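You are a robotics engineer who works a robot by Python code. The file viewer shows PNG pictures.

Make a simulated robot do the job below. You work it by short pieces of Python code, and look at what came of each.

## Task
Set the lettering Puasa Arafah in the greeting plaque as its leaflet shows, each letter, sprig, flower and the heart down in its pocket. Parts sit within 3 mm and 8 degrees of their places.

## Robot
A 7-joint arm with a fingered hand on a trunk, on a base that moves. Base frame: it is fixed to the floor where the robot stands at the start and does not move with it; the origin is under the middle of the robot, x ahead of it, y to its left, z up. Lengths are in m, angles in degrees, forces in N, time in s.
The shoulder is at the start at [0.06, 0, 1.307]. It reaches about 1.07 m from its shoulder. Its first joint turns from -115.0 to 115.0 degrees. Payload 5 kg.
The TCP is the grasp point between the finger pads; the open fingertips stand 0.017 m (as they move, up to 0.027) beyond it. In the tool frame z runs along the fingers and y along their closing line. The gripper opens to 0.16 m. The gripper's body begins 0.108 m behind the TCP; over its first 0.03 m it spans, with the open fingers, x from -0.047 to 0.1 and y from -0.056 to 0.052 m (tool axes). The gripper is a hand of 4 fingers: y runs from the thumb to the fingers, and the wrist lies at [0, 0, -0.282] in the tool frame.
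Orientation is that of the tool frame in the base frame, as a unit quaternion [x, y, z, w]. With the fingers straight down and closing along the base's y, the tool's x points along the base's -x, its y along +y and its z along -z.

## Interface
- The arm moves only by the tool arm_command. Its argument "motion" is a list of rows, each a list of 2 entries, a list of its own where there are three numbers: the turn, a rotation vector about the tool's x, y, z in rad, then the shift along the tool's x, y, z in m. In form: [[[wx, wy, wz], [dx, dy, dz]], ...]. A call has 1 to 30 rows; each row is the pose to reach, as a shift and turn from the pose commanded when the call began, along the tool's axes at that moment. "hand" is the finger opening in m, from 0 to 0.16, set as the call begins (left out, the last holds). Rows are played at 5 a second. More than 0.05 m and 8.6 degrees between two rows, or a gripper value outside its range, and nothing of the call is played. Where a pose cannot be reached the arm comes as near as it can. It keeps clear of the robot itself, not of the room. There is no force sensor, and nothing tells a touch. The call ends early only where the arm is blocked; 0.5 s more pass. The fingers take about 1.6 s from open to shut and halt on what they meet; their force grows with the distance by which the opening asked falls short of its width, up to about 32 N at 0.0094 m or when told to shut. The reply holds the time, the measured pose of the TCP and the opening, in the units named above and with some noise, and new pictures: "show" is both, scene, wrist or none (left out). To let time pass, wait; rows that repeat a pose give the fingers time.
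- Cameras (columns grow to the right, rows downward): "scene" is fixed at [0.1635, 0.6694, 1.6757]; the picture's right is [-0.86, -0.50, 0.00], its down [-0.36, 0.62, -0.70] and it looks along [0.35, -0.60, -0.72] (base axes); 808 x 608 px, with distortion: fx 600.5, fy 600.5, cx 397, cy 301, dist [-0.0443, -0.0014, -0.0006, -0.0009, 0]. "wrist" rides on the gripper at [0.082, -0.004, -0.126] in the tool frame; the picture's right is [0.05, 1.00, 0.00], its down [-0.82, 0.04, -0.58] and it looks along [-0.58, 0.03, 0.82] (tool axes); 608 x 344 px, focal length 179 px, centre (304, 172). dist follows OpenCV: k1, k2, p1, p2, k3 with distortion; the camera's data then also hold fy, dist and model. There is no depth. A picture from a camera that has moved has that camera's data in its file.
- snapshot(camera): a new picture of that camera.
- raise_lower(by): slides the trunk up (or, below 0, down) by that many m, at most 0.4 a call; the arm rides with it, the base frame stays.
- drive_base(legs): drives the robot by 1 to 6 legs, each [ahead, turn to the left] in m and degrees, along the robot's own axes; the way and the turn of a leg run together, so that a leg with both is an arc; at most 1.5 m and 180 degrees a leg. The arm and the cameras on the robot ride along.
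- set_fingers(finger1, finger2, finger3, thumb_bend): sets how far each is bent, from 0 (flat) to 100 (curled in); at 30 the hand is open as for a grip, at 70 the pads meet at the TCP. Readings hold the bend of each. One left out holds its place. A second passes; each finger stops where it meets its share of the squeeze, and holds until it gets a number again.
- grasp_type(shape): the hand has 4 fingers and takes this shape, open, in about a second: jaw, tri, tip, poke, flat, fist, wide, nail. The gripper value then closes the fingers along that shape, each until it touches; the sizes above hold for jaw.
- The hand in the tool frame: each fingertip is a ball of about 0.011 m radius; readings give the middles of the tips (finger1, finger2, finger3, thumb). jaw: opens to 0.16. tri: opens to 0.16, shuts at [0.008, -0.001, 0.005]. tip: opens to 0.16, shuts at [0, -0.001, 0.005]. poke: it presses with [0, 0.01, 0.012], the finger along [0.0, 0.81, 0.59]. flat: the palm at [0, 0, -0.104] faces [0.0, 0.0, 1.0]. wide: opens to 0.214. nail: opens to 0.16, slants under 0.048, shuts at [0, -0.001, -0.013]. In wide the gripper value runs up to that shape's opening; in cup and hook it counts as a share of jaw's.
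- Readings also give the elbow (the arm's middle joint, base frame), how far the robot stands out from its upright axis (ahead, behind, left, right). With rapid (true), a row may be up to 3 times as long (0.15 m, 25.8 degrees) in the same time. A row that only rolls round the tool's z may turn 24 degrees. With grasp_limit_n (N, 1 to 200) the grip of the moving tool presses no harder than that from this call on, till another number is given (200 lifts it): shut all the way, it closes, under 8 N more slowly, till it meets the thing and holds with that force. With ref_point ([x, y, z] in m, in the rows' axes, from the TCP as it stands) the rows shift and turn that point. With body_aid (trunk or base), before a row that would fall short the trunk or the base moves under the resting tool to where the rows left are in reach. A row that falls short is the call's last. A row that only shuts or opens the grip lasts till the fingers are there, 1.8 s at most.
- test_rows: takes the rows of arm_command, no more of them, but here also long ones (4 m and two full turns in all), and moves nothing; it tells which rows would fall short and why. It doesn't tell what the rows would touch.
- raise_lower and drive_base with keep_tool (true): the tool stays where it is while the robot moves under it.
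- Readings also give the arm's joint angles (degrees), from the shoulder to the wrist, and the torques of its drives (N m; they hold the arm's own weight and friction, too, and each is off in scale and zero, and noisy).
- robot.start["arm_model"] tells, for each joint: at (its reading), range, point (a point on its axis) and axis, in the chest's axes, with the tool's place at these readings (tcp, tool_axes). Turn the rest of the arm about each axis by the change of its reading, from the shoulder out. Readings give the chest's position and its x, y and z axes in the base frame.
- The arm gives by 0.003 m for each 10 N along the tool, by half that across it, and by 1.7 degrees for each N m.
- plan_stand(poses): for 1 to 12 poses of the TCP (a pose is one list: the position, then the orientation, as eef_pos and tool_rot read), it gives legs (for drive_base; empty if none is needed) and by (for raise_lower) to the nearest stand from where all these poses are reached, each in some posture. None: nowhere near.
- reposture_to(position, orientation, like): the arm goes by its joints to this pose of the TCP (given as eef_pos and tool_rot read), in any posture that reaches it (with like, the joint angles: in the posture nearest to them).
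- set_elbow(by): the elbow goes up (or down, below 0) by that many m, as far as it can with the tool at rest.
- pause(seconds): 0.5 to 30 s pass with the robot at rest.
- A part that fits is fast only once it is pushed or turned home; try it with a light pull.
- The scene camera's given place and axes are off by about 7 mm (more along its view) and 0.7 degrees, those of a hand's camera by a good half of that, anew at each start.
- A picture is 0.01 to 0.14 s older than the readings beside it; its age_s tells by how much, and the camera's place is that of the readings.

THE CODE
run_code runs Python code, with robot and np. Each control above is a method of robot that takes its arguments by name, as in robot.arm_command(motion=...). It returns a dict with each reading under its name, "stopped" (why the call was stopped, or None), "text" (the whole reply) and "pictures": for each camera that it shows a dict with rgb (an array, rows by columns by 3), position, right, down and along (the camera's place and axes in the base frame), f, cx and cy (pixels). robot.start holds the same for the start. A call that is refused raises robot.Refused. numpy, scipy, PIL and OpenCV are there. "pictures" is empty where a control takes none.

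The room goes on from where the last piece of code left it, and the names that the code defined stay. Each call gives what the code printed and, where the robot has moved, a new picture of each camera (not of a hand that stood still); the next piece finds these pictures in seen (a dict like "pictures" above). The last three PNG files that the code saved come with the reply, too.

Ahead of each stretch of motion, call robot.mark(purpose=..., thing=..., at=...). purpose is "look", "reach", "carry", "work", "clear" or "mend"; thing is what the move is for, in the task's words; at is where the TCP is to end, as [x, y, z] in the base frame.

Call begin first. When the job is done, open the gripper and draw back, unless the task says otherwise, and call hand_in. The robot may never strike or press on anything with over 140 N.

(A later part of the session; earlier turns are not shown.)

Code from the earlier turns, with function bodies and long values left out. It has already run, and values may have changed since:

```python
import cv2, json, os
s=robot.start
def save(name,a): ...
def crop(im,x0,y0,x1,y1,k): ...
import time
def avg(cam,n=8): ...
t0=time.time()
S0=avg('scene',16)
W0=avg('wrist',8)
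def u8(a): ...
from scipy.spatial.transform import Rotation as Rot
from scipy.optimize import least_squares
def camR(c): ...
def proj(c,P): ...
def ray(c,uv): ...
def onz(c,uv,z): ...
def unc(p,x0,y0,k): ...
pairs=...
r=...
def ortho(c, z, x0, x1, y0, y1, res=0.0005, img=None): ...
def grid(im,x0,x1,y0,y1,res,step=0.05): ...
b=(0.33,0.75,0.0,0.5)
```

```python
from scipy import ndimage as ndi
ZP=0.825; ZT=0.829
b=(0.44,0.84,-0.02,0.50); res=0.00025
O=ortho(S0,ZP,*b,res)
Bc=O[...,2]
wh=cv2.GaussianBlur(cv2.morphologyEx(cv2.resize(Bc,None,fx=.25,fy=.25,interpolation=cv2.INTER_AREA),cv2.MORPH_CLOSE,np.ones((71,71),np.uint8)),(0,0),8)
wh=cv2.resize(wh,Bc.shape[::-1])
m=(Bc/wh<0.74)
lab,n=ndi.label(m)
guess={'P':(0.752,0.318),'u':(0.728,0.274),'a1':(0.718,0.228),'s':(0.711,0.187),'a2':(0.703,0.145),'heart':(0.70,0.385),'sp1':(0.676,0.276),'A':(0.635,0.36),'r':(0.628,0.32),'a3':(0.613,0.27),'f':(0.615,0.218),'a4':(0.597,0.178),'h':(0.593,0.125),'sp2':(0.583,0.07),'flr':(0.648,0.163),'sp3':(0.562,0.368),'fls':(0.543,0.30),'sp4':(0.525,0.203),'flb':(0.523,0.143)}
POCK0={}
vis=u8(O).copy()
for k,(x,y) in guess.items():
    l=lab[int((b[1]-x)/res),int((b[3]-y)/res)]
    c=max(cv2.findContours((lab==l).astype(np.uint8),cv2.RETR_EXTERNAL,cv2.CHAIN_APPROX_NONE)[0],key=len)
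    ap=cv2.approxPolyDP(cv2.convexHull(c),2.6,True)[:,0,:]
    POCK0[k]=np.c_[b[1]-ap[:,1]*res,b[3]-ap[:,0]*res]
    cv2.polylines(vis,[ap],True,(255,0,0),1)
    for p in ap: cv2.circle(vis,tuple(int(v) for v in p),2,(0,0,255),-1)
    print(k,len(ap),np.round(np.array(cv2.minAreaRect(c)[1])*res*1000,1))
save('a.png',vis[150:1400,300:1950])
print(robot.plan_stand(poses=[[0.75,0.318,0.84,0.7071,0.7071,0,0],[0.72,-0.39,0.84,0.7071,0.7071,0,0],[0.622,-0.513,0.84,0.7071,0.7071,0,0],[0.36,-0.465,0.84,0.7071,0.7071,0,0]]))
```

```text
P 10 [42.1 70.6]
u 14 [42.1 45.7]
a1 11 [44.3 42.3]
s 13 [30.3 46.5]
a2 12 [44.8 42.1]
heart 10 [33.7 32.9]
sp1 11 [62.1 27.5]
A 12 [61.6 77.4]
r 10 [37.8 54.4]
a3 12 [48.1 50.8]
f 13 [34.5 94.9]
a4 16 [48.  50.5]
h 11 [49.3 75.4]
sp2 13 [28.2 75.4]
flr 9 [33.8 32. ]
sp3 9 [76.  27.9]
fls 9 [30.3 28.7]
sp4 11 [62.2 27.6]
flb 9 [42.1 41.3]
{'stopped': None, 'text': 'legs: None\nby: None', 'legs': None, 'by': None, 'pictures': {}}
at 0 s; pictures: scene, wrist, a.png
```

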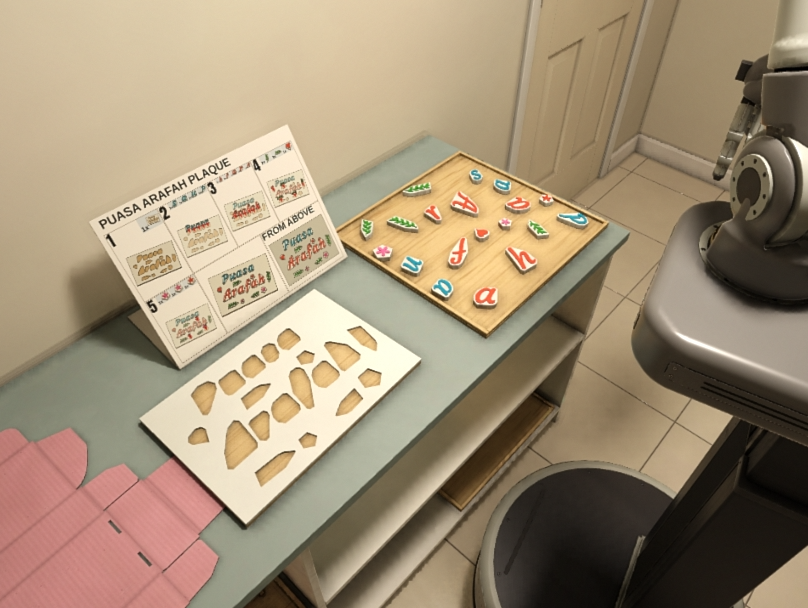

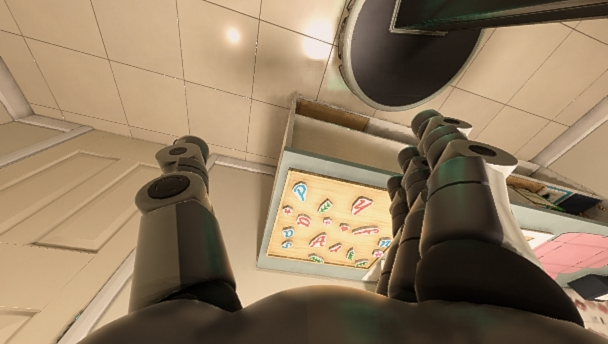

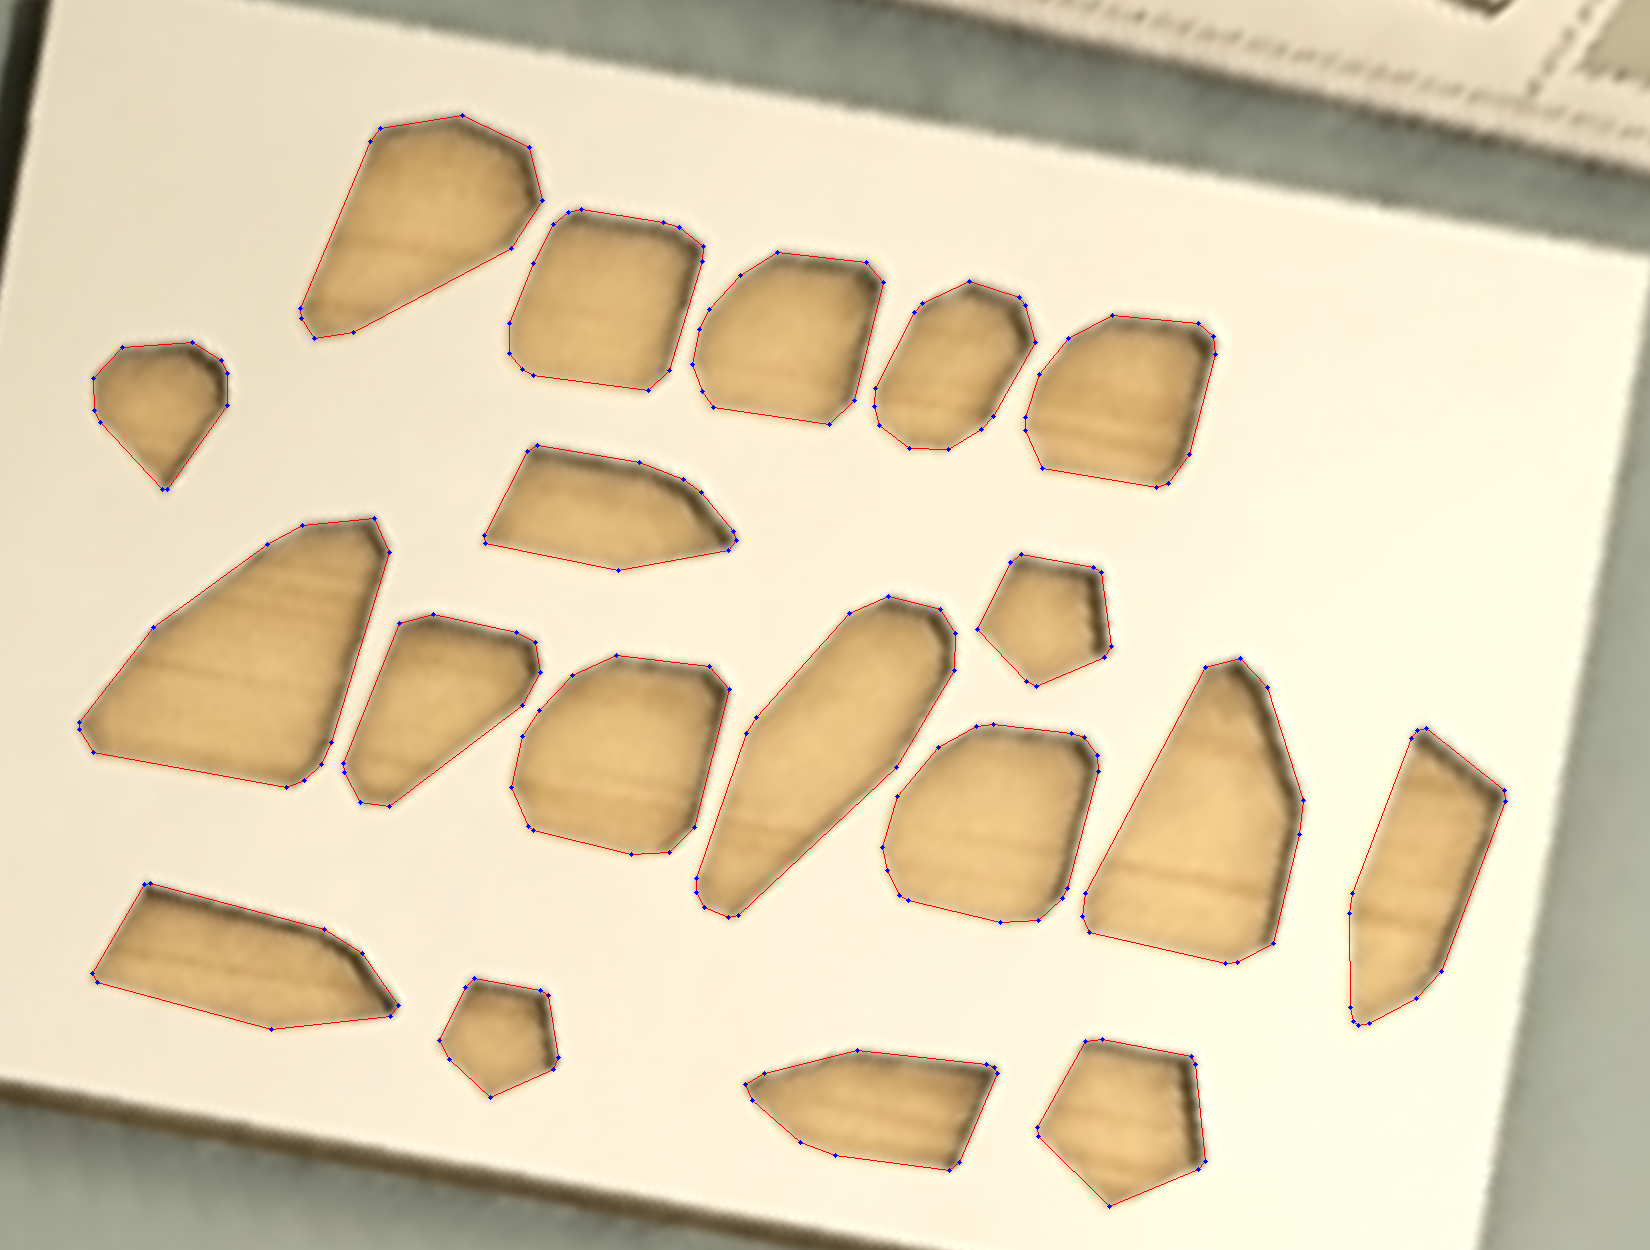

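```python
def Rdown(psi):
    # psi: azimuth (deg) of the tool's y (fingers side); z straight down
    a=np.radians(psi); y=np.array([np.cos(a),np.sin(a),0]); z=np.array([0,0,-1.]); return np.array([np.cross(y,z),y,z]).T
CMD={'p':np.array(s['eef_pos']),'R':Rot.from_quat(s['tool_rot']).as_matrix(),'psi':90.}
def rows_for(poses):
    return [[Rot.from_matrix(CMD['R'].T@R).as_rotvec().tolist(),(CMD['R'].T@(np.array(p)-CMD['p'])).tolist()] for p,R in poses]
AM=s['arm_model']
def FK(q,chest):
    R=np.eye(3); t=np.zeros(3); pts=[]
    for i in range(7):
        a=np.array(AM['axis'][i]); a=a/np.linalg.norm(a); p=np.array(AM['point'][i])
        pts.append(R@p+t+chest)
        Ri=Rot.from_rotvec(a*np.radians(q[i]-AM['at'][i])).as_matrix()
        t=R@(p-Ri@p)+t; R=R@Ri
    return R@np.array(AM['tcp'])+t+chest, R@np.array(AM['tool_axes']).T, pts
for (x,y) in [(0.75,0.318),(0.72,-0.39),(0.622,-0.513),(0.36,-0.465),(0.70,0.385),(0.745,-0.2)]:
    for psi in (0,):
        r=robot.test_rows(motion=rows_for([([0.4,-0.4,1.0],Rdown(45)),([x,y,0.95],Rdown(psi)),([x,y,0.84],Rdown(psi))]))
        print((x,y),psi,r['text'])
        print('  ',robot.plan_stand(poses=[[x,y,0.84]+Rot.from_matrix(Rdown(psi)).as_quat().tolist()])['text'].replace('\n',' '))
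```

```text
(0.75, 0.318) 0 would fall short: row 2, 3 (row 2: the arm would meet the robot's body; short by 0.721 m and 41.0 degrees; another posture of the arm reaches the last pose; with body_aid the robot looks for a place from which the rows are in reach)
fingertips at the last pose, as now bent (base frame): [[0.84, 0.348, 0.833], [0.84, 0.318, 0.833], [0.84, 0.288, 0.833], [0.658, 0.318, 0.836]]
   legs: [[0.0, 71.6], [0.2372, 0.0], [0.0, -71.6]] by: -0.1
(0.72, -0.39) 0 would fall short: row 2, 3 (row 2: the arm would meet the robot's body; short by 0.288 m and 40.0 degrees; the last pose is in reach with the trunk moved by -0.05 m; with body_aid the robot looks for a place from which the rows are in reach)
fingertips at the last pose, as now bent (base frame): [[0.81, -0.36, 0.833], [0.81, -0.39, 0.833], [0.81, -0.42, 0.833], [0.628, -0.39, 0.836]]
   legs: [[0.0, -90.0], [0.225, 0.0], [0.0, 90.0]] by: -0.1
(0.622, -0.513) 0 would fall short: row 2, 3 (row 2: the arm would meet the robot's body; short by 0.222 m and 40.0 degrees; another posture of the arm reaches the last pose; with body_aid the robot looks for a place from which the rows are in reach)
fingertips at the last pose, as now bent (base frame): [[0.712, -0.483, 0.833], [0.712, -0.513, 0.833], [0.712, -0.543, 0.833], [0.53, -0.513, 0.836]]
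   legs: [[0.0, -90.0], [0.225, 0.0], [0.0, 90.0]] by: -0.1
(0.36, -0.465) 0 would fall short: row 2, 3 (row 2: the arm would meet the robot's body; short by 0.07 m and 35.0 degrees; another posture of the arm reaches the last pose; with body_aid the robot looks for a place from which the rows are in reach)
fingertips at the last pose, as now bent (base frame): [[0.45, -0.435, 0.833], [0.45, -0.465, 0.833], [0.45, -0.495, 0.833], [0.268, -0.465, 0.836]]
   legs: [] by: 0.0
(0.7, 0.385) 0 would fall short: row 2, 3 (row 2: the arm would meet the robot's body; short by 0.755 m and 41.0 degrees; another posture of the arm reaches the last pose; with body_aid the robot looks for a place from which the rows are in reach)
fingertips at the last pose, as now bent (base frame): [[0.79, 0.415, 0.833], [0.79, 0.385, 0.833], [0.79, 0.355, 0.833], [0.608, 0.385, 0.836]]
   legs: [[0.0, 63.4], [0.1677, 0.0], [0.0, -63.4]] by: -0.1
(0.745, -0.2) 0 would fall short: row 2, 3 (row 2: the arm would meet the robot's body; short by 0.359 m and 40.0 degrees; another posture of the arm reaches the last pose; with body_aid the robot looks for a place from which the rows are in reach)
fingertips at the last pose, as now bent (base frame): [[0.835, -0.17, 0.833], [0.835, -0.2, 0.833], [0.835, -0.23, 0.833], [0.653, -0.2, 0.836]]
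   legs: [[0.0, 45.0], [0.1061, 0.0], [0.0, -45.0]] by: -0.1
at 0 s; pictures: scene, wrist
```

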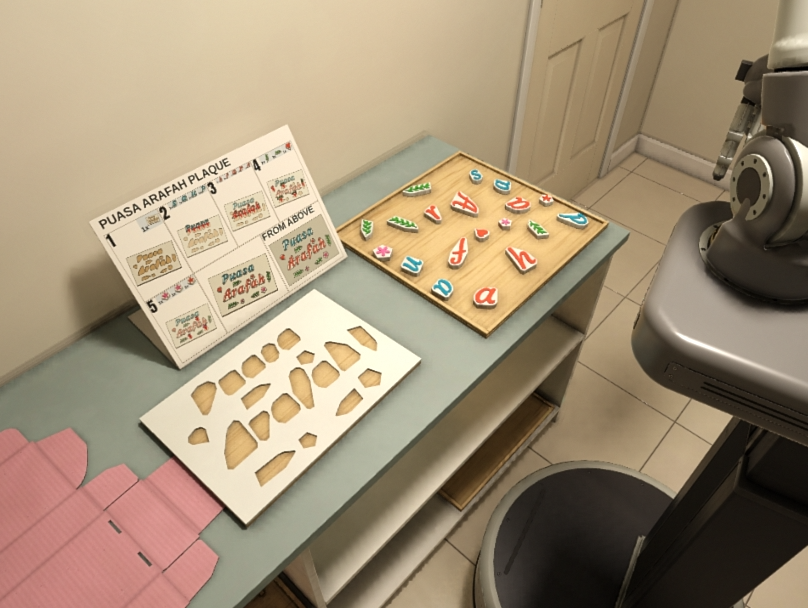

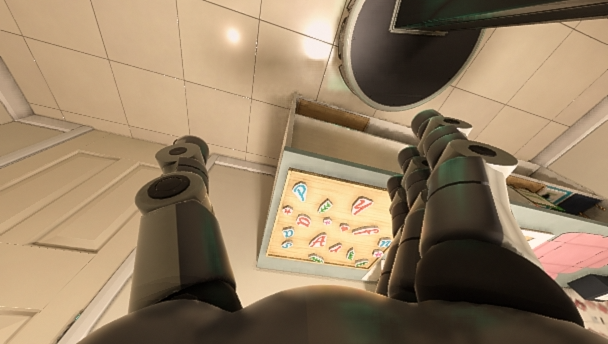

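```python
def centroid(V):
    x,y=V[:,0],V[:,1]; xn,yn=np.roll(x,-1),np.roll(y,-1); c=x*yn-xn*y; A=c.sum()/2
    return np.array([((x+xn)*c).sum(),((y+yn)*c).sum()])/(6*A),A
def ccw(V): return V if centroid(V)[1]>0 else V[::-1]
def R2(a): a=np.radians(a); return np.array([[np.cos(a),-np.sin(a)],[np.sin(a),np.cos(a)]])
from scipy.spatial import HalfspaceIntersection, ConvexHull
def shrink(V,d):
    V=ccw(V); e=np.roll(V,-1,0)-V; n=np.c_[e[:,1],-e[:,0]]; n/=np.linalg.norm(n,axis=1)[:,None]
    h=HalfspaceIntersection(np.c_[n,-(n*V).sum(1)+d],centroid(V)[0]).intersections
    return h[ConvexHull(h).vertices]
PC={k:centroid(ccw(v))[0] for k,v in POCK0.items()}
SH={k:ccw(POCK0[k])-PC[k] for k in POCK0}
bt=(0.28,0.80,-0.58,-0.05); rt=0.0004
OT=ortho(S0,ZT,*bt,rt)
R_,G_,B_=[OT[...,i] for i in range(3)]
top=((B_>178)|((R_-G_)>75)|((G_-R_)>5))
top=ndi.binary_fill_holes(ndi.binary_closing(top,iterations=4))
tg={'P':(0.355,-0.47),'u':(0.60,-0.148),'a1':(0.513,-0.12),'s':(0.623,-0.513),'a2':(0.55,-0.508),'heart':(0.517,-0.314),'A':(0.60,-0.393),'r':(0.643,-0.324),'a3':(0.428,-0.138),'f':(0.532,-0.23),'a4':(0.488,-0.455),'h':(0.408,-0.281),'flr':(0.437,-0.507),'fls':(0.487,-0.375),'flb':(0.675,-0.151),'sp1':(0.416,-0.39),'sp4':(0.747,-0.203),'sp2':(0.72,-0.392),'sp3':(0.686,-0.258)}
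def topx(P,b=bt,r=rt): return np.c_[(b[3]-P[:,1])/r,(b[1]-P[:,0])/r]
vis=u8(OT).copy(); PART={}
sf=cv2.GaussianBlur(top.astype(np.float32),(0,0),1.5)*2-1
for k,g in tg.items():
    V=shrink(SH[k],0.0015); c=topx(np.array([g]))[0].astype(int); W=150
    pad=np.pad(sf,200,constant_values=-1); win=pad[c[1]+200-W:c[1]+200+W+1,c[0]+200-W:c[0]+200+W+1]
    out=[]
    for a in range(-180,180,2):
        T=np.zeros((271,271),np.uint8); Q=V@R2(a).T
        cv2.fillPoly(T,[np.round((135-np.c_[Q[:,1],Q[:,0]]/rt)*16).astype(np.int32)],1,shift=4)
        rr=cv2.matchTemplate(win,T.astype(np.float32),cv2.TM_CCORR)/T.sum(); _,mx,_,loc=cv2.minMaxLoc(rr)
        out.append((mx,a,loc))
    mx,a,loc=max(out); px=c+np.array(loc)-15
    PART[k]=np.array([bt[1]-px[1]*rt,bt[3]-px[0]*rt,a]); print(k,PART[k].round(4),round(mx,3),'pocket',PC[k].round(3))
    cv2.polylines(vis,[np.round(topx(V@R2(a).T+PART[k][:2])*16).astype(np.int32)],True,(0,0,0),1,cv2.LINE_AA,4)
    cv2.arrowedLine(vis,tuple(int(v) for v in px),tuple(int(v) for v in topx(np.array([PART[k][:2]+R2(a-9)@[0.035,0]]))[0]),(0,0,255),1)
    cv2.putText(vis,k,tuple(int(v) for v in px+[30,50]),0,0.6,(0,0,0),2)
save('a.png',vis)
```

```text
P [   0.3568   -0.4688 -122.    ] 0.999 pocket [0.748 0.32 ]
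u [ 0.6012 -0.1476 20.    ] 0.997 pocket [0.727 0.274]
a1 [ 5.136e-01 -1.188e-01 -1.760e+02] 0.999 pocket [0.718 0.228]
s [  0.6236  -0.5124 166.    ] 0.987 pocket [0.711 0.187]
a2 [ 0.5496 -0.5064 26.    ] 0.994 pocket [0.703 0.144]
heart [  0.5176  -0.3136 164.    ] 0.901 pocket [0.702 0.385]
A [   0.5988   -0.3936 -162.    ] 0.892 pocket [0.637 0.362]
r [ 0.6436 -0.3252  4.    ] 0.859 pocket [0.627 0.316]
a3 [  0.428   -0.1396 -54.    ] 0.971 pocket [0.614 0.27 ]
f [  0.5332  -0.2312 138.    ] 0.971 pocket [0.616 0.219]
a4 [ 0.4884 -0.4556 94.    ] 0.859 pocket [0.597 0.177]
h [  0.41    -0.2808 -12.    ] 0.973 pocket [0.595 0.123]
flr [   0.4384   -0.5072 -136.    ] 0.72 pocket [0.648 0.163]
fls [ 0.4868 -0.3756 -8.    ] 0.924 pocket [0.544 0.3  ]
flb [  0.6744  -0.1512 138.    ] 0.968 pocket [0.523 0.143]
sp1 [ 0.4172 -0.3908 66.    ] 0.951 pocket [0.674 0.274]
sp4 [ 0.7472 -0.2028 36.    ] 0.93 pocket [0.526 0.205]
sp2 [   0.7192   -0.3912 -108.    ] 0.892 pocket [0.584 0.071]
sp3 [  0.6856  -0.2576 -76.    ] 0.894 pocket [0.562 0.365]
at 0 s; pictures: a.png
```

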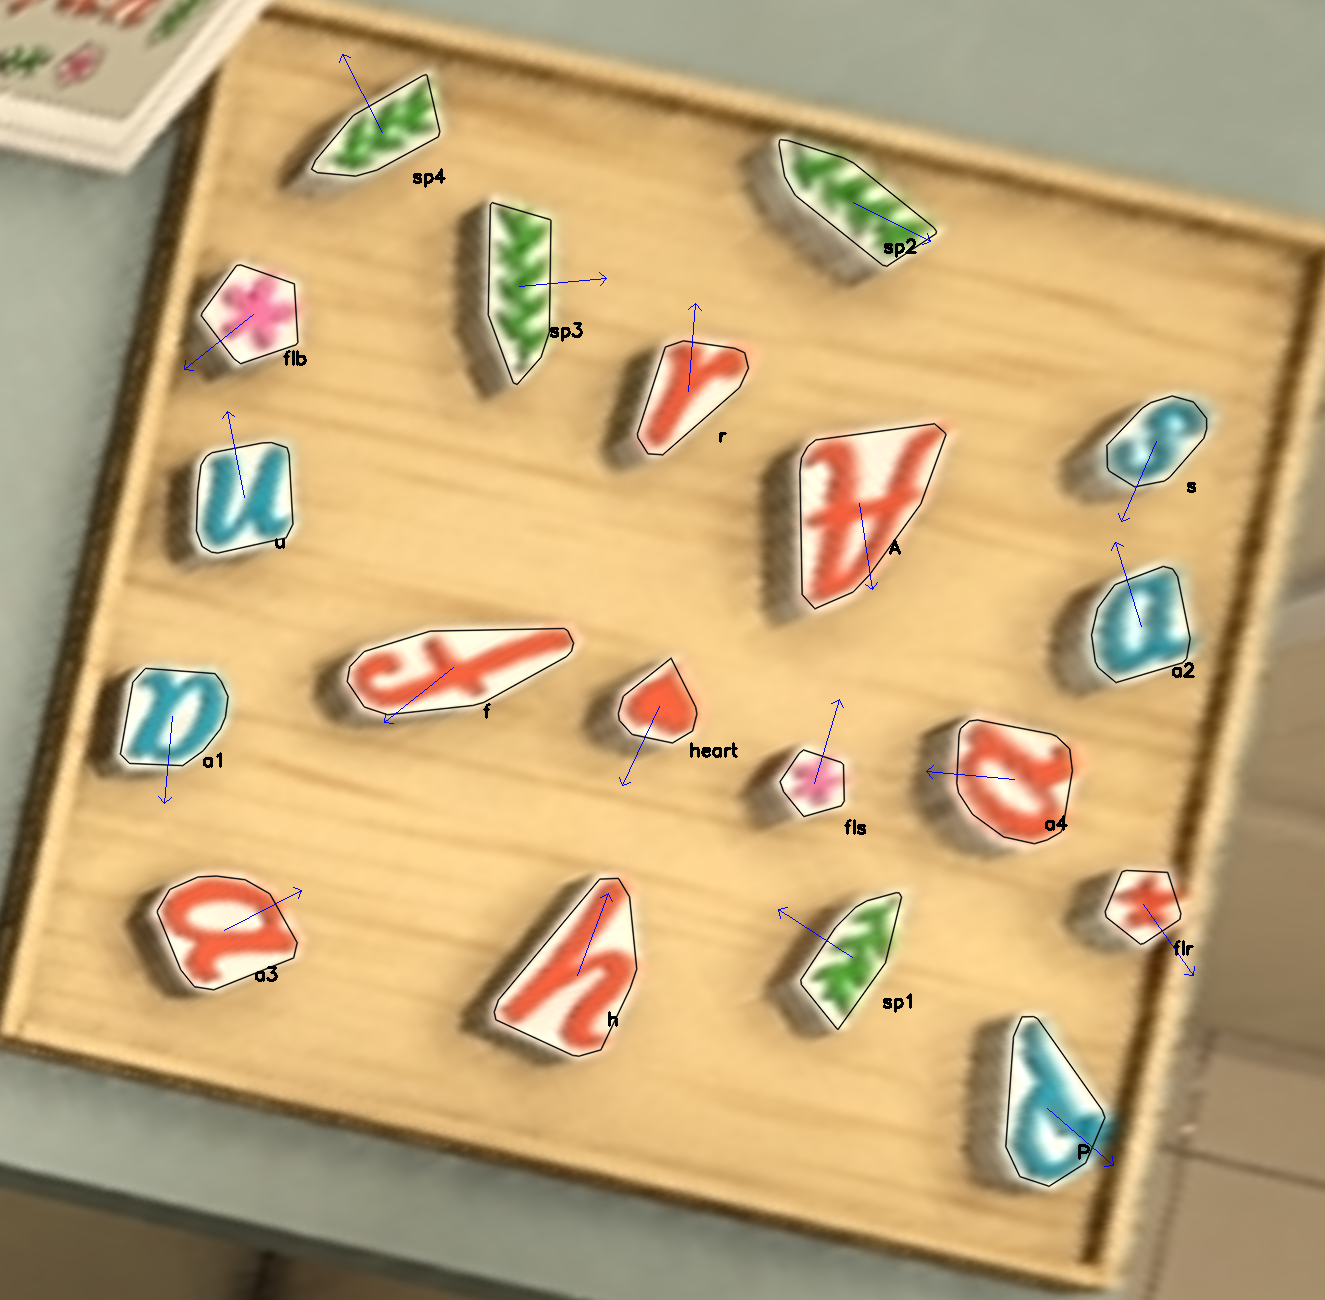

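```python
np.set_printoptions(suppress=True,linewidth=160)
LOG=[]; VIEWS=[]
def smooth(n):
    # trapezoid-like progress 0..1 in n rows
    if n<=3: return np.arange(1,n+1)/n
    w=np.minimum(np.minimum(np.arange(1,n+1),np.arange(n,0,-1))/2.5,1.0)
    return np.cumsum(w)/w.sum()
def path(pts,vmax=0.045,wmax=8.3,start=None):
    # pts: list of (x,y,z,psi); evenly timed rows through them
    P=np.array([list(CMD['p'])+[CMD['psi']] if start is None else start]+[list(p) for p in pts],float)
    d=np.diff(P,axis=0); cost=np.maximum(np.linalg.norm(d[:,:3],axis=1)/vmax,np.abs(d[:,3])/wmax)+1e-9
    T=np.r_[0,np.cumsum(cost)]; n=max(1,int(np.ceil(T[-1])))
    while np.diff(np.r_[0,smooth(n)]).max()*T[-1]>1.0: n+=1
    return np.array([np.interp(smooth(n)*T[-1],T,P[:,i]) for i in range(4)]).T
def test(rows):
    idx=np.unique(np.linspace(0,len(rows)-1,min(len(rows),30)).round().astype(int))
    return robot.test_rows(motion=rows_for([(rows[i][:3],Rdown(rows[i][3])) for i in idx]))['text']
def brief(r):
    R=Rot.from_quat(r['tool_rot']).as_matrix(); e=np.degrees(Rot.from_matrix(R@CMD['R'].T).as_rotvec())
    print('t',r['t'],'stopped',r['stopped'],'pos',r['eef_pos'],'err mm',((np.array(r['eef_pos'])-CMD['p'])*1000).round(1),'rot err',e.round(2),'open',r['opening'])
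    print('   q',r['joint angles'],'chest',r['chest position'],'base',r['robot x, y, heading'],'\n   tips',r['fingertips'],'bend',r['bend'])
def play(rows,show=None,quiet=False,**kw):
    global LAST
    rows=np.atleast_2d(rows)
    for i in range(0,len(rows),30):
        ch=rows[i:i+30]; a=dict(kw)
        if show and i+30>=len(rows): a['show']=show
        r=robot.arm_command(motion=rows_for([(q[:3],Rdown(q[3])) for q in ch]),**a)
        CMD.update(p=ch[-1][:3].copy(),psi=float(ch[-1][3]),R=Rdown(ch[-1][3]))
        LAST=r; LOG.append(({k:v for k,v in r.items() if k!='pictures'},CMD['p'].copy(),CMD['psi']))
        if r['stopped']: print('STOPPED',r['text']); break
    if not quiet: brief(r)
    return r
rows=path([(0.27,-0.48,1.083,200),(0.357,-0.469,1.083,300)])
print(len(rows),test(rows))
rows=path([(0.27,-0.48,1.083,200),(0.357,-0.469,1.083,300),(0.357,-0.469,0.95,300),(0.55,-0.1,0.95,360),(0.70,0.3,0.95,422)])
print(len(rows),test(rows))
```

```text
27 would fall short: row 23, 24, 25, 26, 27 (row 23: joint 6, 7 at its end (1 is at the shoulder); short by 0.003 m and 91.0 degrees; another posture of the arm reaches the last pose; with body_aid the robot looks for a place from which the rows are in reach)
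fingertips at the last pose, as now bent (base frame): [[0.428, -0.531, 1.076], [0.402, -0.546, 1.076], [0.376, -0.561, 1.076], [0.311, -0.389, 1.079]]
49 would fall short: row 14, 15, 16, 17, 18, 19, 20, 21, 22, 23, 24, 25, 26, 27, 28, 29, 30 (row 14: joint 6, 7 at its end (1 is at the shoulder); short by 0.005 m and 92.0 degrees; another posture of the arm reaches the last pose; with body_aid the robot looks for a place from which the rows are in reach)
fingertips at the last pose, as now bent (base frame): [[0.716, 0.394, 0.943], [0.742, 0.38, 0.943], [0.769, 0.366, 0.943], [0.657, 0.219, 0.946]]
at 0 s; pictures: scene, wrist
```

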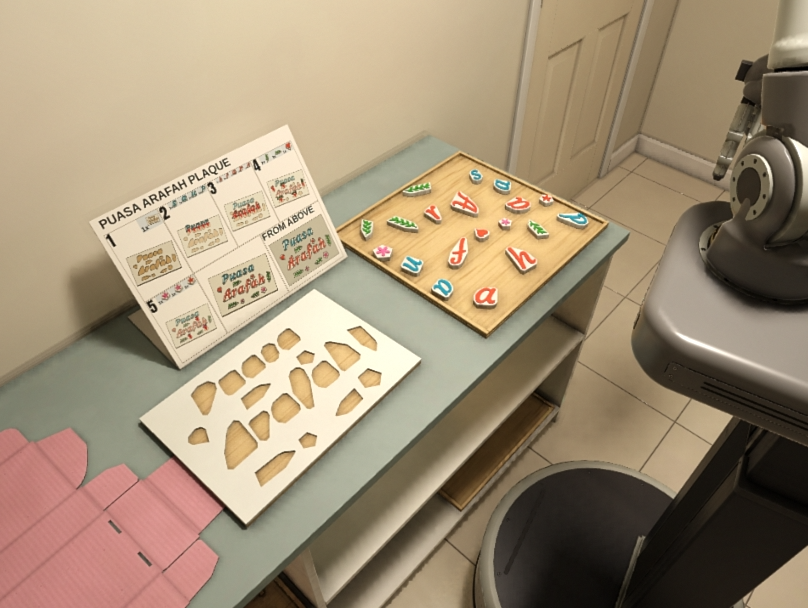

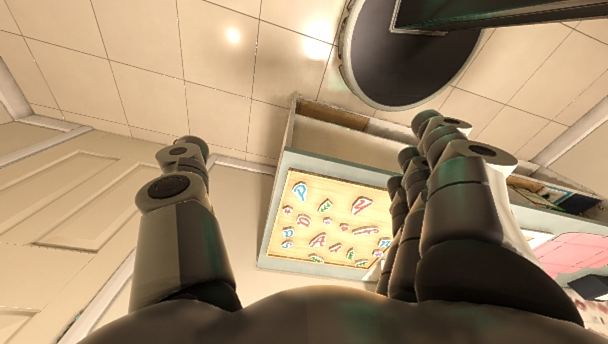

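```python
def rows4(ch):
    return [[[0.,0.,float(-np.radians(q[3]-CMD['psi']))],(CMD['R'].T@(np.array(q[:3])-CMD['p'])).tolist()] for q in ch]
def test(rows):
    idx=np.unique(np.linspace(0,len(rows)-1,min(len(rows),30)).round().astype(int))
    return robot.test_rows(motion=rows4([rows[i] for i in idx]))['text'].split('\nfingertips')[0]
def play(rows,show=None,quiet=False,**kw):
    global LAST
    rows=np.atleast_2d(np.array(rows,float))
    for i in range(0,len(rows),30):
        ch=rows[i:i+30]; a=dict(kw)
        if show and i+30>=len(rows): a['show']=show
        r=robot.arm_command(motion=rows4(ch),**a)
        CMD.update(p=ch[-1][:3].copy(),psi=float(ch[-1][3]),R=Rdown(ch[-1][3]))
        LAST=r; LOG.append(({k:v for k,v in r.items() if k!='pictures'},CMD['p'].copy(),CMD['psi']))
        if r['stopped']: print('STOPPED',r['text']); break
    if not quiet: brief(r)
    return r
rows=path([(0.27,-0.48,1.083,200),(0.357,-0.469,1.083,300)])
print(len(rows),test(rows))
rows=path([(0.27,-0.48,1.083,200),(0.357,-0.469,1.083,300),(0.357,-0.469,0.95,300),(0.55,-0.1,0.95,360),(0.70,0.3,0.95,422)])
print(len(rows),test(rows))
```

```text
27 every row is in reach
49 every row is in reach
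at 0 s; pictures: scene, wrist
```

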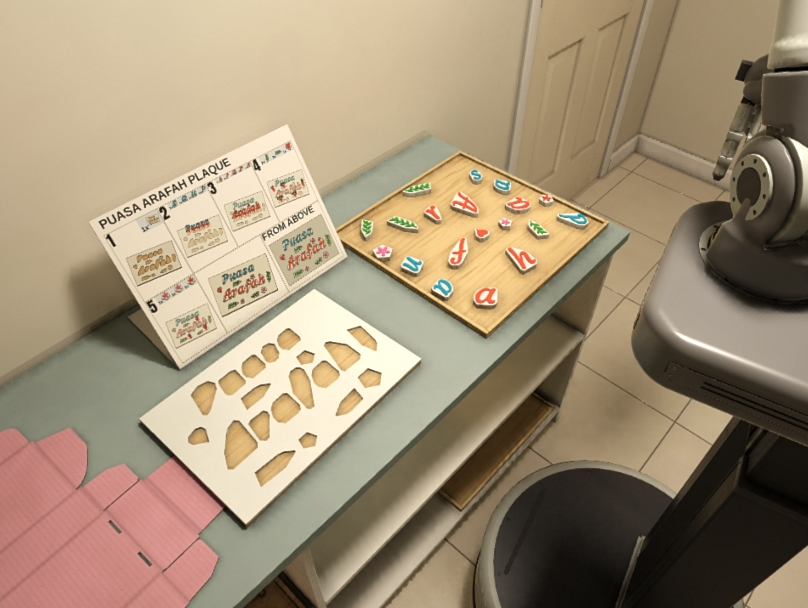

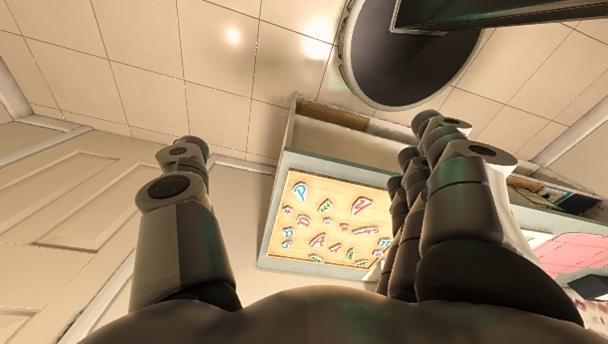

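```python
def view(tag,n=3,scene=False):
    w=avg('wrist',n); w['tag']=tag; w['cmd']=(CMD['p'].copy(),CMD['psi']); w['read']={k:v for k,v in LAST.items() if k!='pictures'}
    VIEWS.append(w)
    if scene: w['scene']=avg('scene',n)
    return w
W0['tag']='start'; W0['cmd']=(CMD['p'].copy(),90.); W0['read']={k:v for k,v in s.items() if k!='pictures'}; VIEWS.append(W0)
robot.mark(purpose='reach',thing='letter P',at=[0.357,-0.469,0.835])
r=robot.grasp_type(shape='nail'); brief(r)
r=play(path([(0.33,-0.45,1.083,205)]),hand=0.048)
w=view('in1',scene=True)
save('a.png',u8(crop(w['rgb'],0,0,608,344,2.5)))
save('b.png',u8(crop(w['scene']['rgb'],500,0,760,260,5)))
print(w['position'],w['along'])
```

```text
t 0.9 stopped None pos [0.102, -0.4702, 1.0831] err mm [0.1 0.  0. ] rot err [0. 0. 0.] open 0.1599
   q [55.7, 27.9, -34.3, 117.0, 10.6, 48.6, 152.6] chest [0.0002, -0.0004, 1.3072] base [0.0019, -0.0003, -0.1] 
   tips [[0.0293, 0.1227, -0.0136], [0.0, 0.0898, 0.0066], [-0.0295, 0.1229, -0.0136], [-0.0001, -0.0927, 0.0043]] bend [4.0, 30.0, 4.0, 25.0]
t 4.5 stopped None pos [0.3317, -0.4514, 1.0826] err mm [ 1.7 -1.4 -0.4] rot err [0.22 0.13 0.16] open 0.048
   q [55.9, 29.9, -3.8, 106.6, -10.8, 51.1, 80.3] chest [-0.0001, -0.0003, 1.3069] base [0.0019, -0.0003, -0.1] 
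   tips [[0.0306, 0.1238, -0.015], [0.0002, 0.0347, -0.0121], [-0.0299, 0.1242, -0.0149], [-0.0003, -0.0378, -0.0134]] bend [2.0, 62.0, 2.0, 45.0]
[ 0.3696 -0.5233  1.2092] [-0.2744  0.5128 -0.8135]
at 5 s; pictures: scene, wrist, a.png, b.png
```

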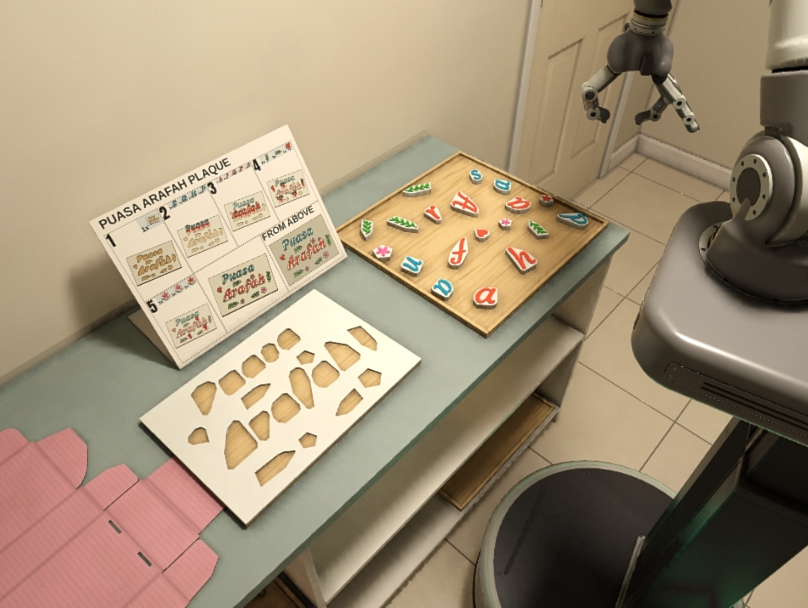

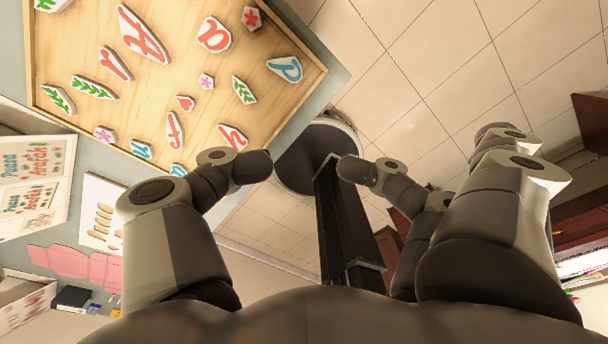

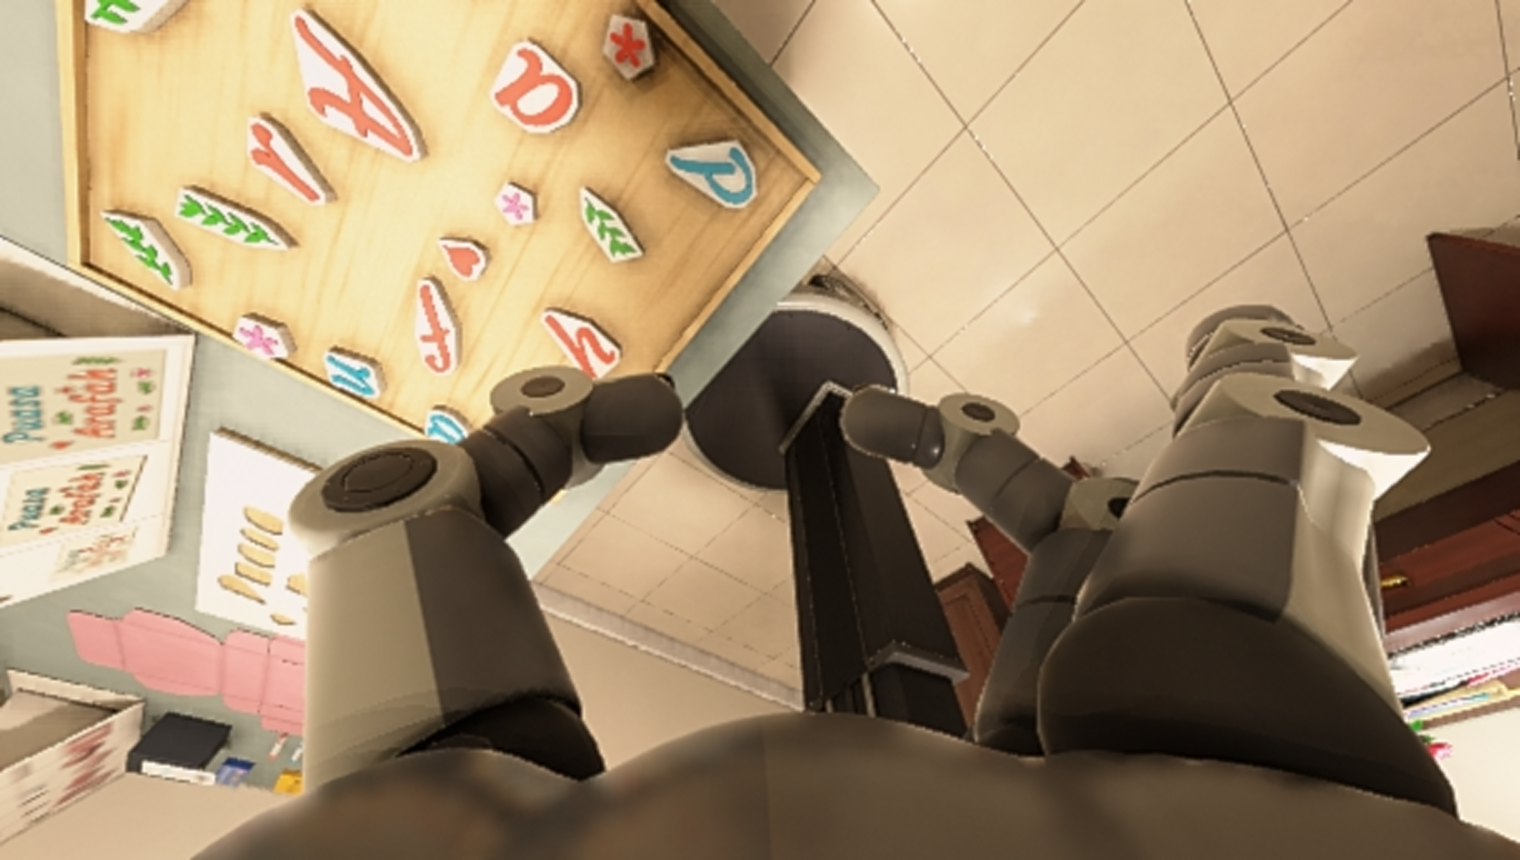

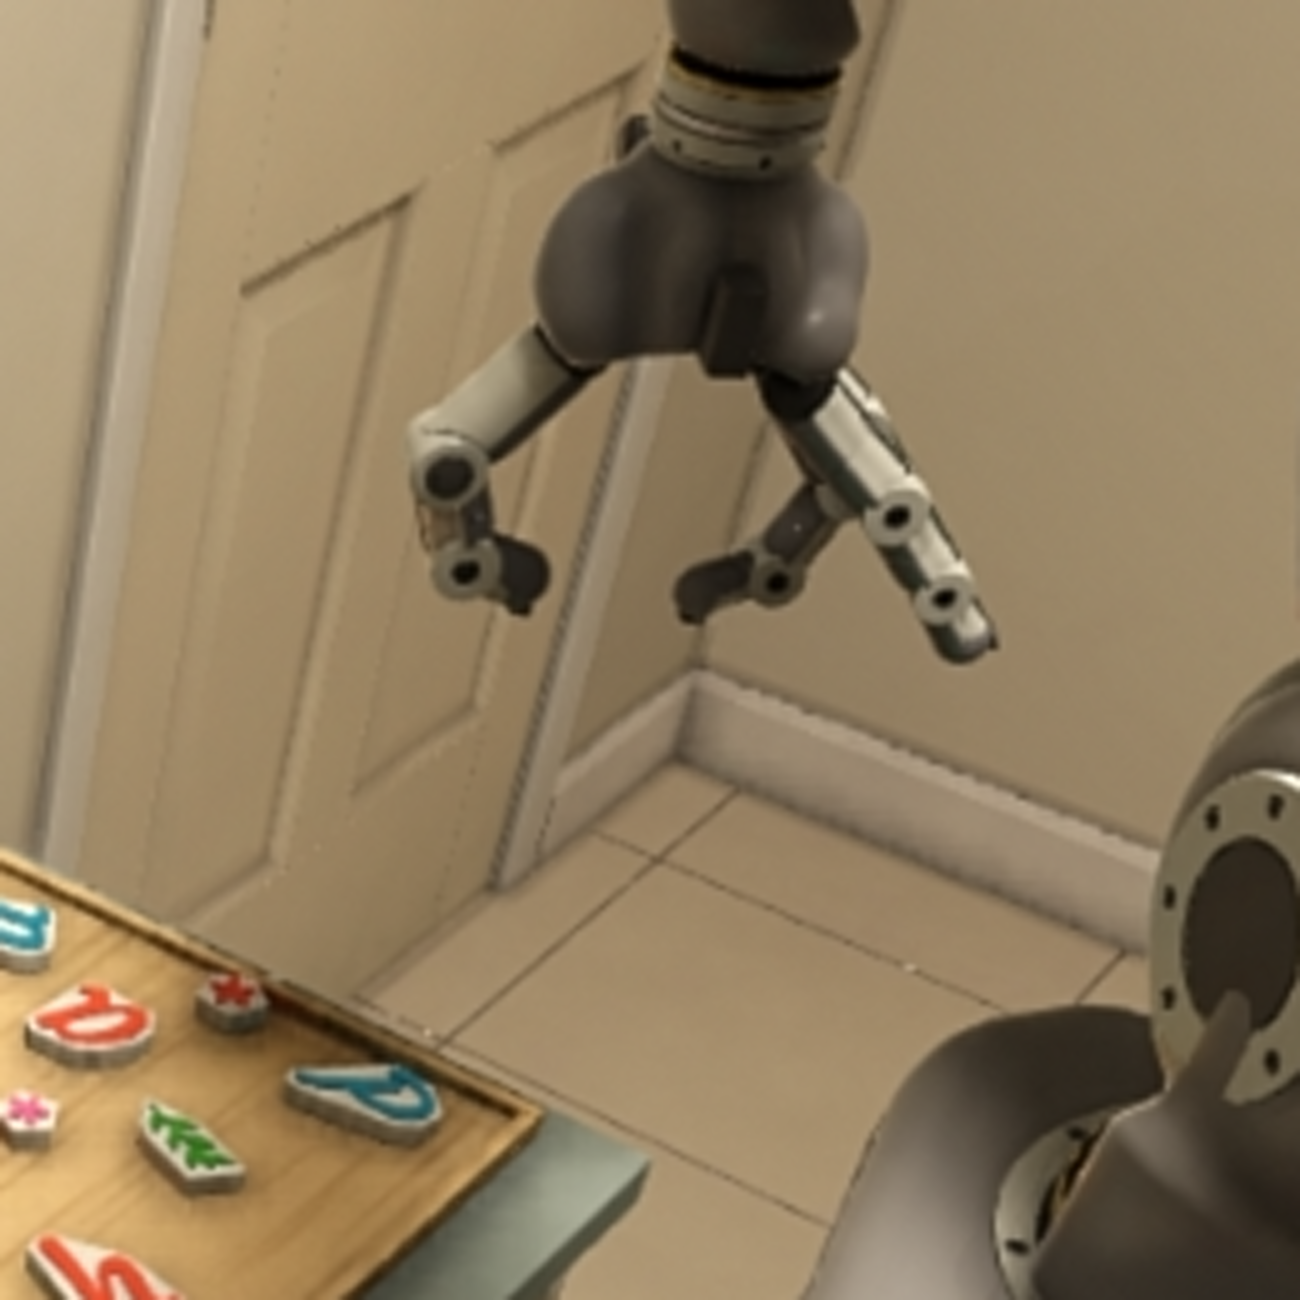

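```python
robot.mark(purpose='reach',thing='letter P',at=[0.357,-0.469,0.835])
r=robot.grasp_type(shape='tip'); brief(r)
r=robot.raise_lower(by=-0.14); CMD['p'][2]-=0.14; LAST=r; brief(r)
w=view('in2',scene=True)
save('a.png',u8(crop(w['rgb'],0,0,608,344,2.5)))
print(w['position'],w['along'])
```

```text
t 5.5 stopped None pos [0.3318, -0.4513, 1.0822] err mm [ 1.8 -1.3 -0.8] rot err [0.22 0.13 0.  ] open 0.1578
   q [55.9, 29.9, -3.8, 106.6, -10.7, 51.0, 80.4] chest [0.0002, -0.0003, 1.3069] base [0.0019, -0.0003, -0.1] 
   tips [[0.0306, 0.1238, -0.015], [0.0001, 0.0881, 0.0075], [-0.0299, 0.1242, -0.0149], [-0.0008, -0.0886, 0.0054]] bend [2.0, 31.0, 2.0, 32.0]
t 7.7 stopped None pos [0.3308, -0.4509, 0.9436] err mm [ 0.8 -0.9  0.6] rot err [0.22 0.13 0.  ] open 0.1586
   q [55.6, 29.9, -4.1, 106.7, -10.4, 51.0, 80.2] chest [0.0012, -0.0007, 1.1662] base [0.0019, -0.0003, -0.1] 
   tips [[0.0302, 0.1252, -0.0154], [-0.0001, 0.09, 0.0062], [-0.0304, 0.1251, -0.0152], [0.0004, -0.0929, 0.0045]] bend [2.0, 30.0, 2.0, 30.0]
[ 0.369  -0.5239  1.0695] [-0.2719  0.5134 -0.8139]
at 8 s; pictures: scene, wrist, a.png
```

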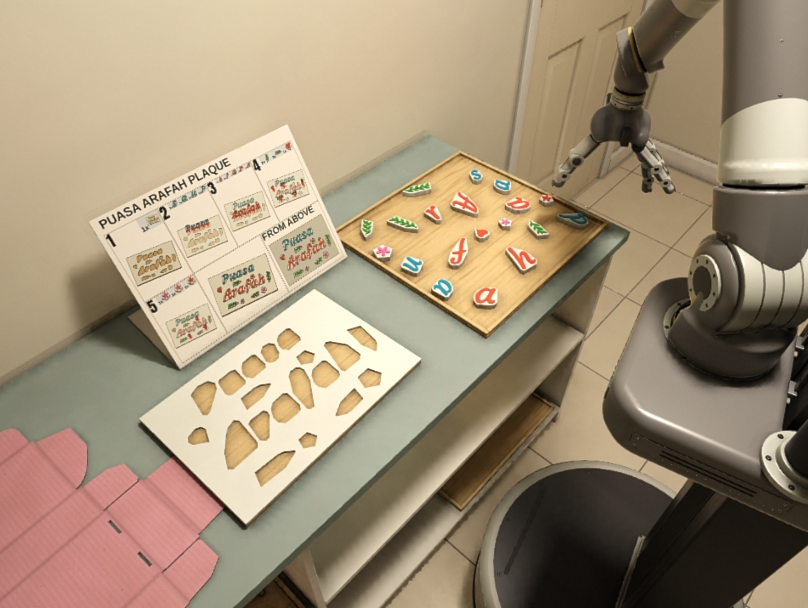

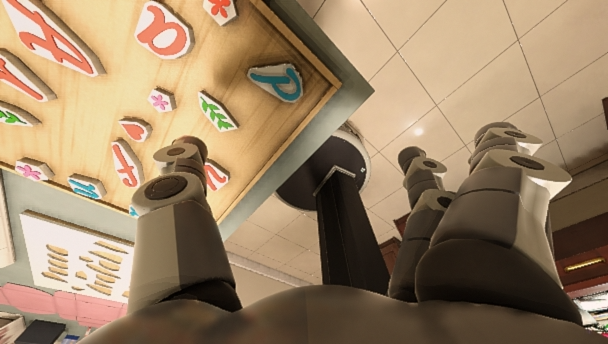

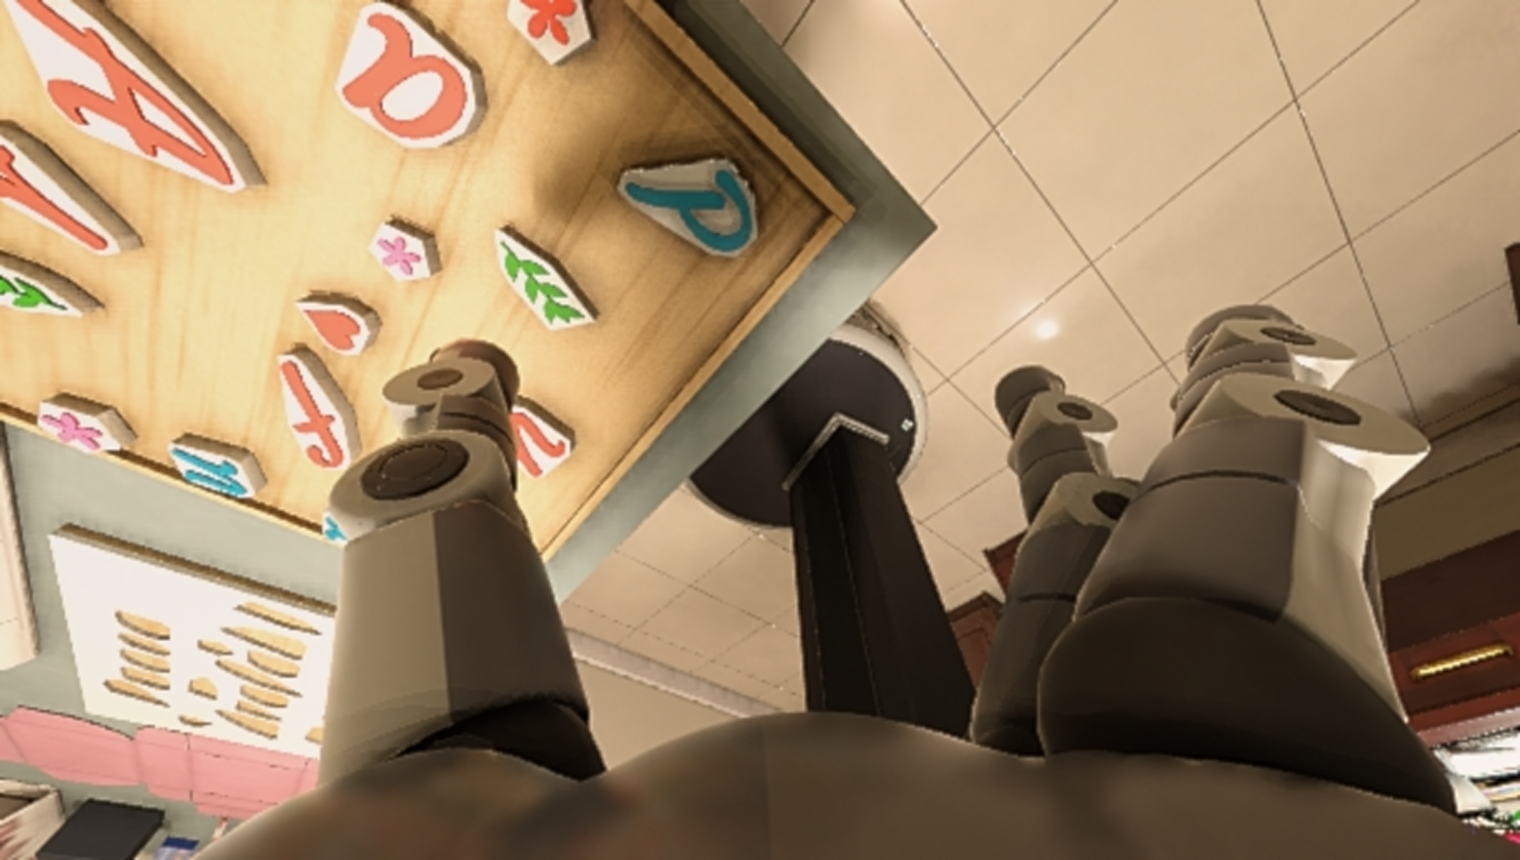

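```python
robot.mark(purpose='reach',thing='letter P',at=[0.35,-0.469,0.885])
r=play(path([(0.35,-0.469,0.885,300)]),hand=0.054)
w=view('P_hover',scene=True)
save('a.png',u8(crop(w['rgb'],0,0,608,344,2.5)))
save('b.png',u8(crop(w['scene']['rgb'],480,80,700,280,6)))
print(w['position'],w['along'])
```

```text
t 11.0 stopped None pos [0.3507, -0.4687, 0.8847] err mm [ 0.7  0.3 -0.3] rot err [ 0.08  0.14 -0.09] open 0.0548
   q [70.8, 39.6, 16.2, 102.1, -28.1, 47.2, 1.6] chest [0.0011, -0.0007, 1.1658] base [0.0019, -0.0003, -0.1] 
   tips [[0.0294, 0.1216, -0.0126], [-0.0006, 0.0365, 0.0057], [-0.031, 0.1223, -0.0128], [0.0002, -0.0396, 0.0041]] bend [3.0, 57.0, 3.0, 56.0]
[ 0.4192 -0.4258  1.0121] [-0.4852 -0.313  -0.8165]
at 11 s; pictures: scene, wrist, a.png, b.png
```

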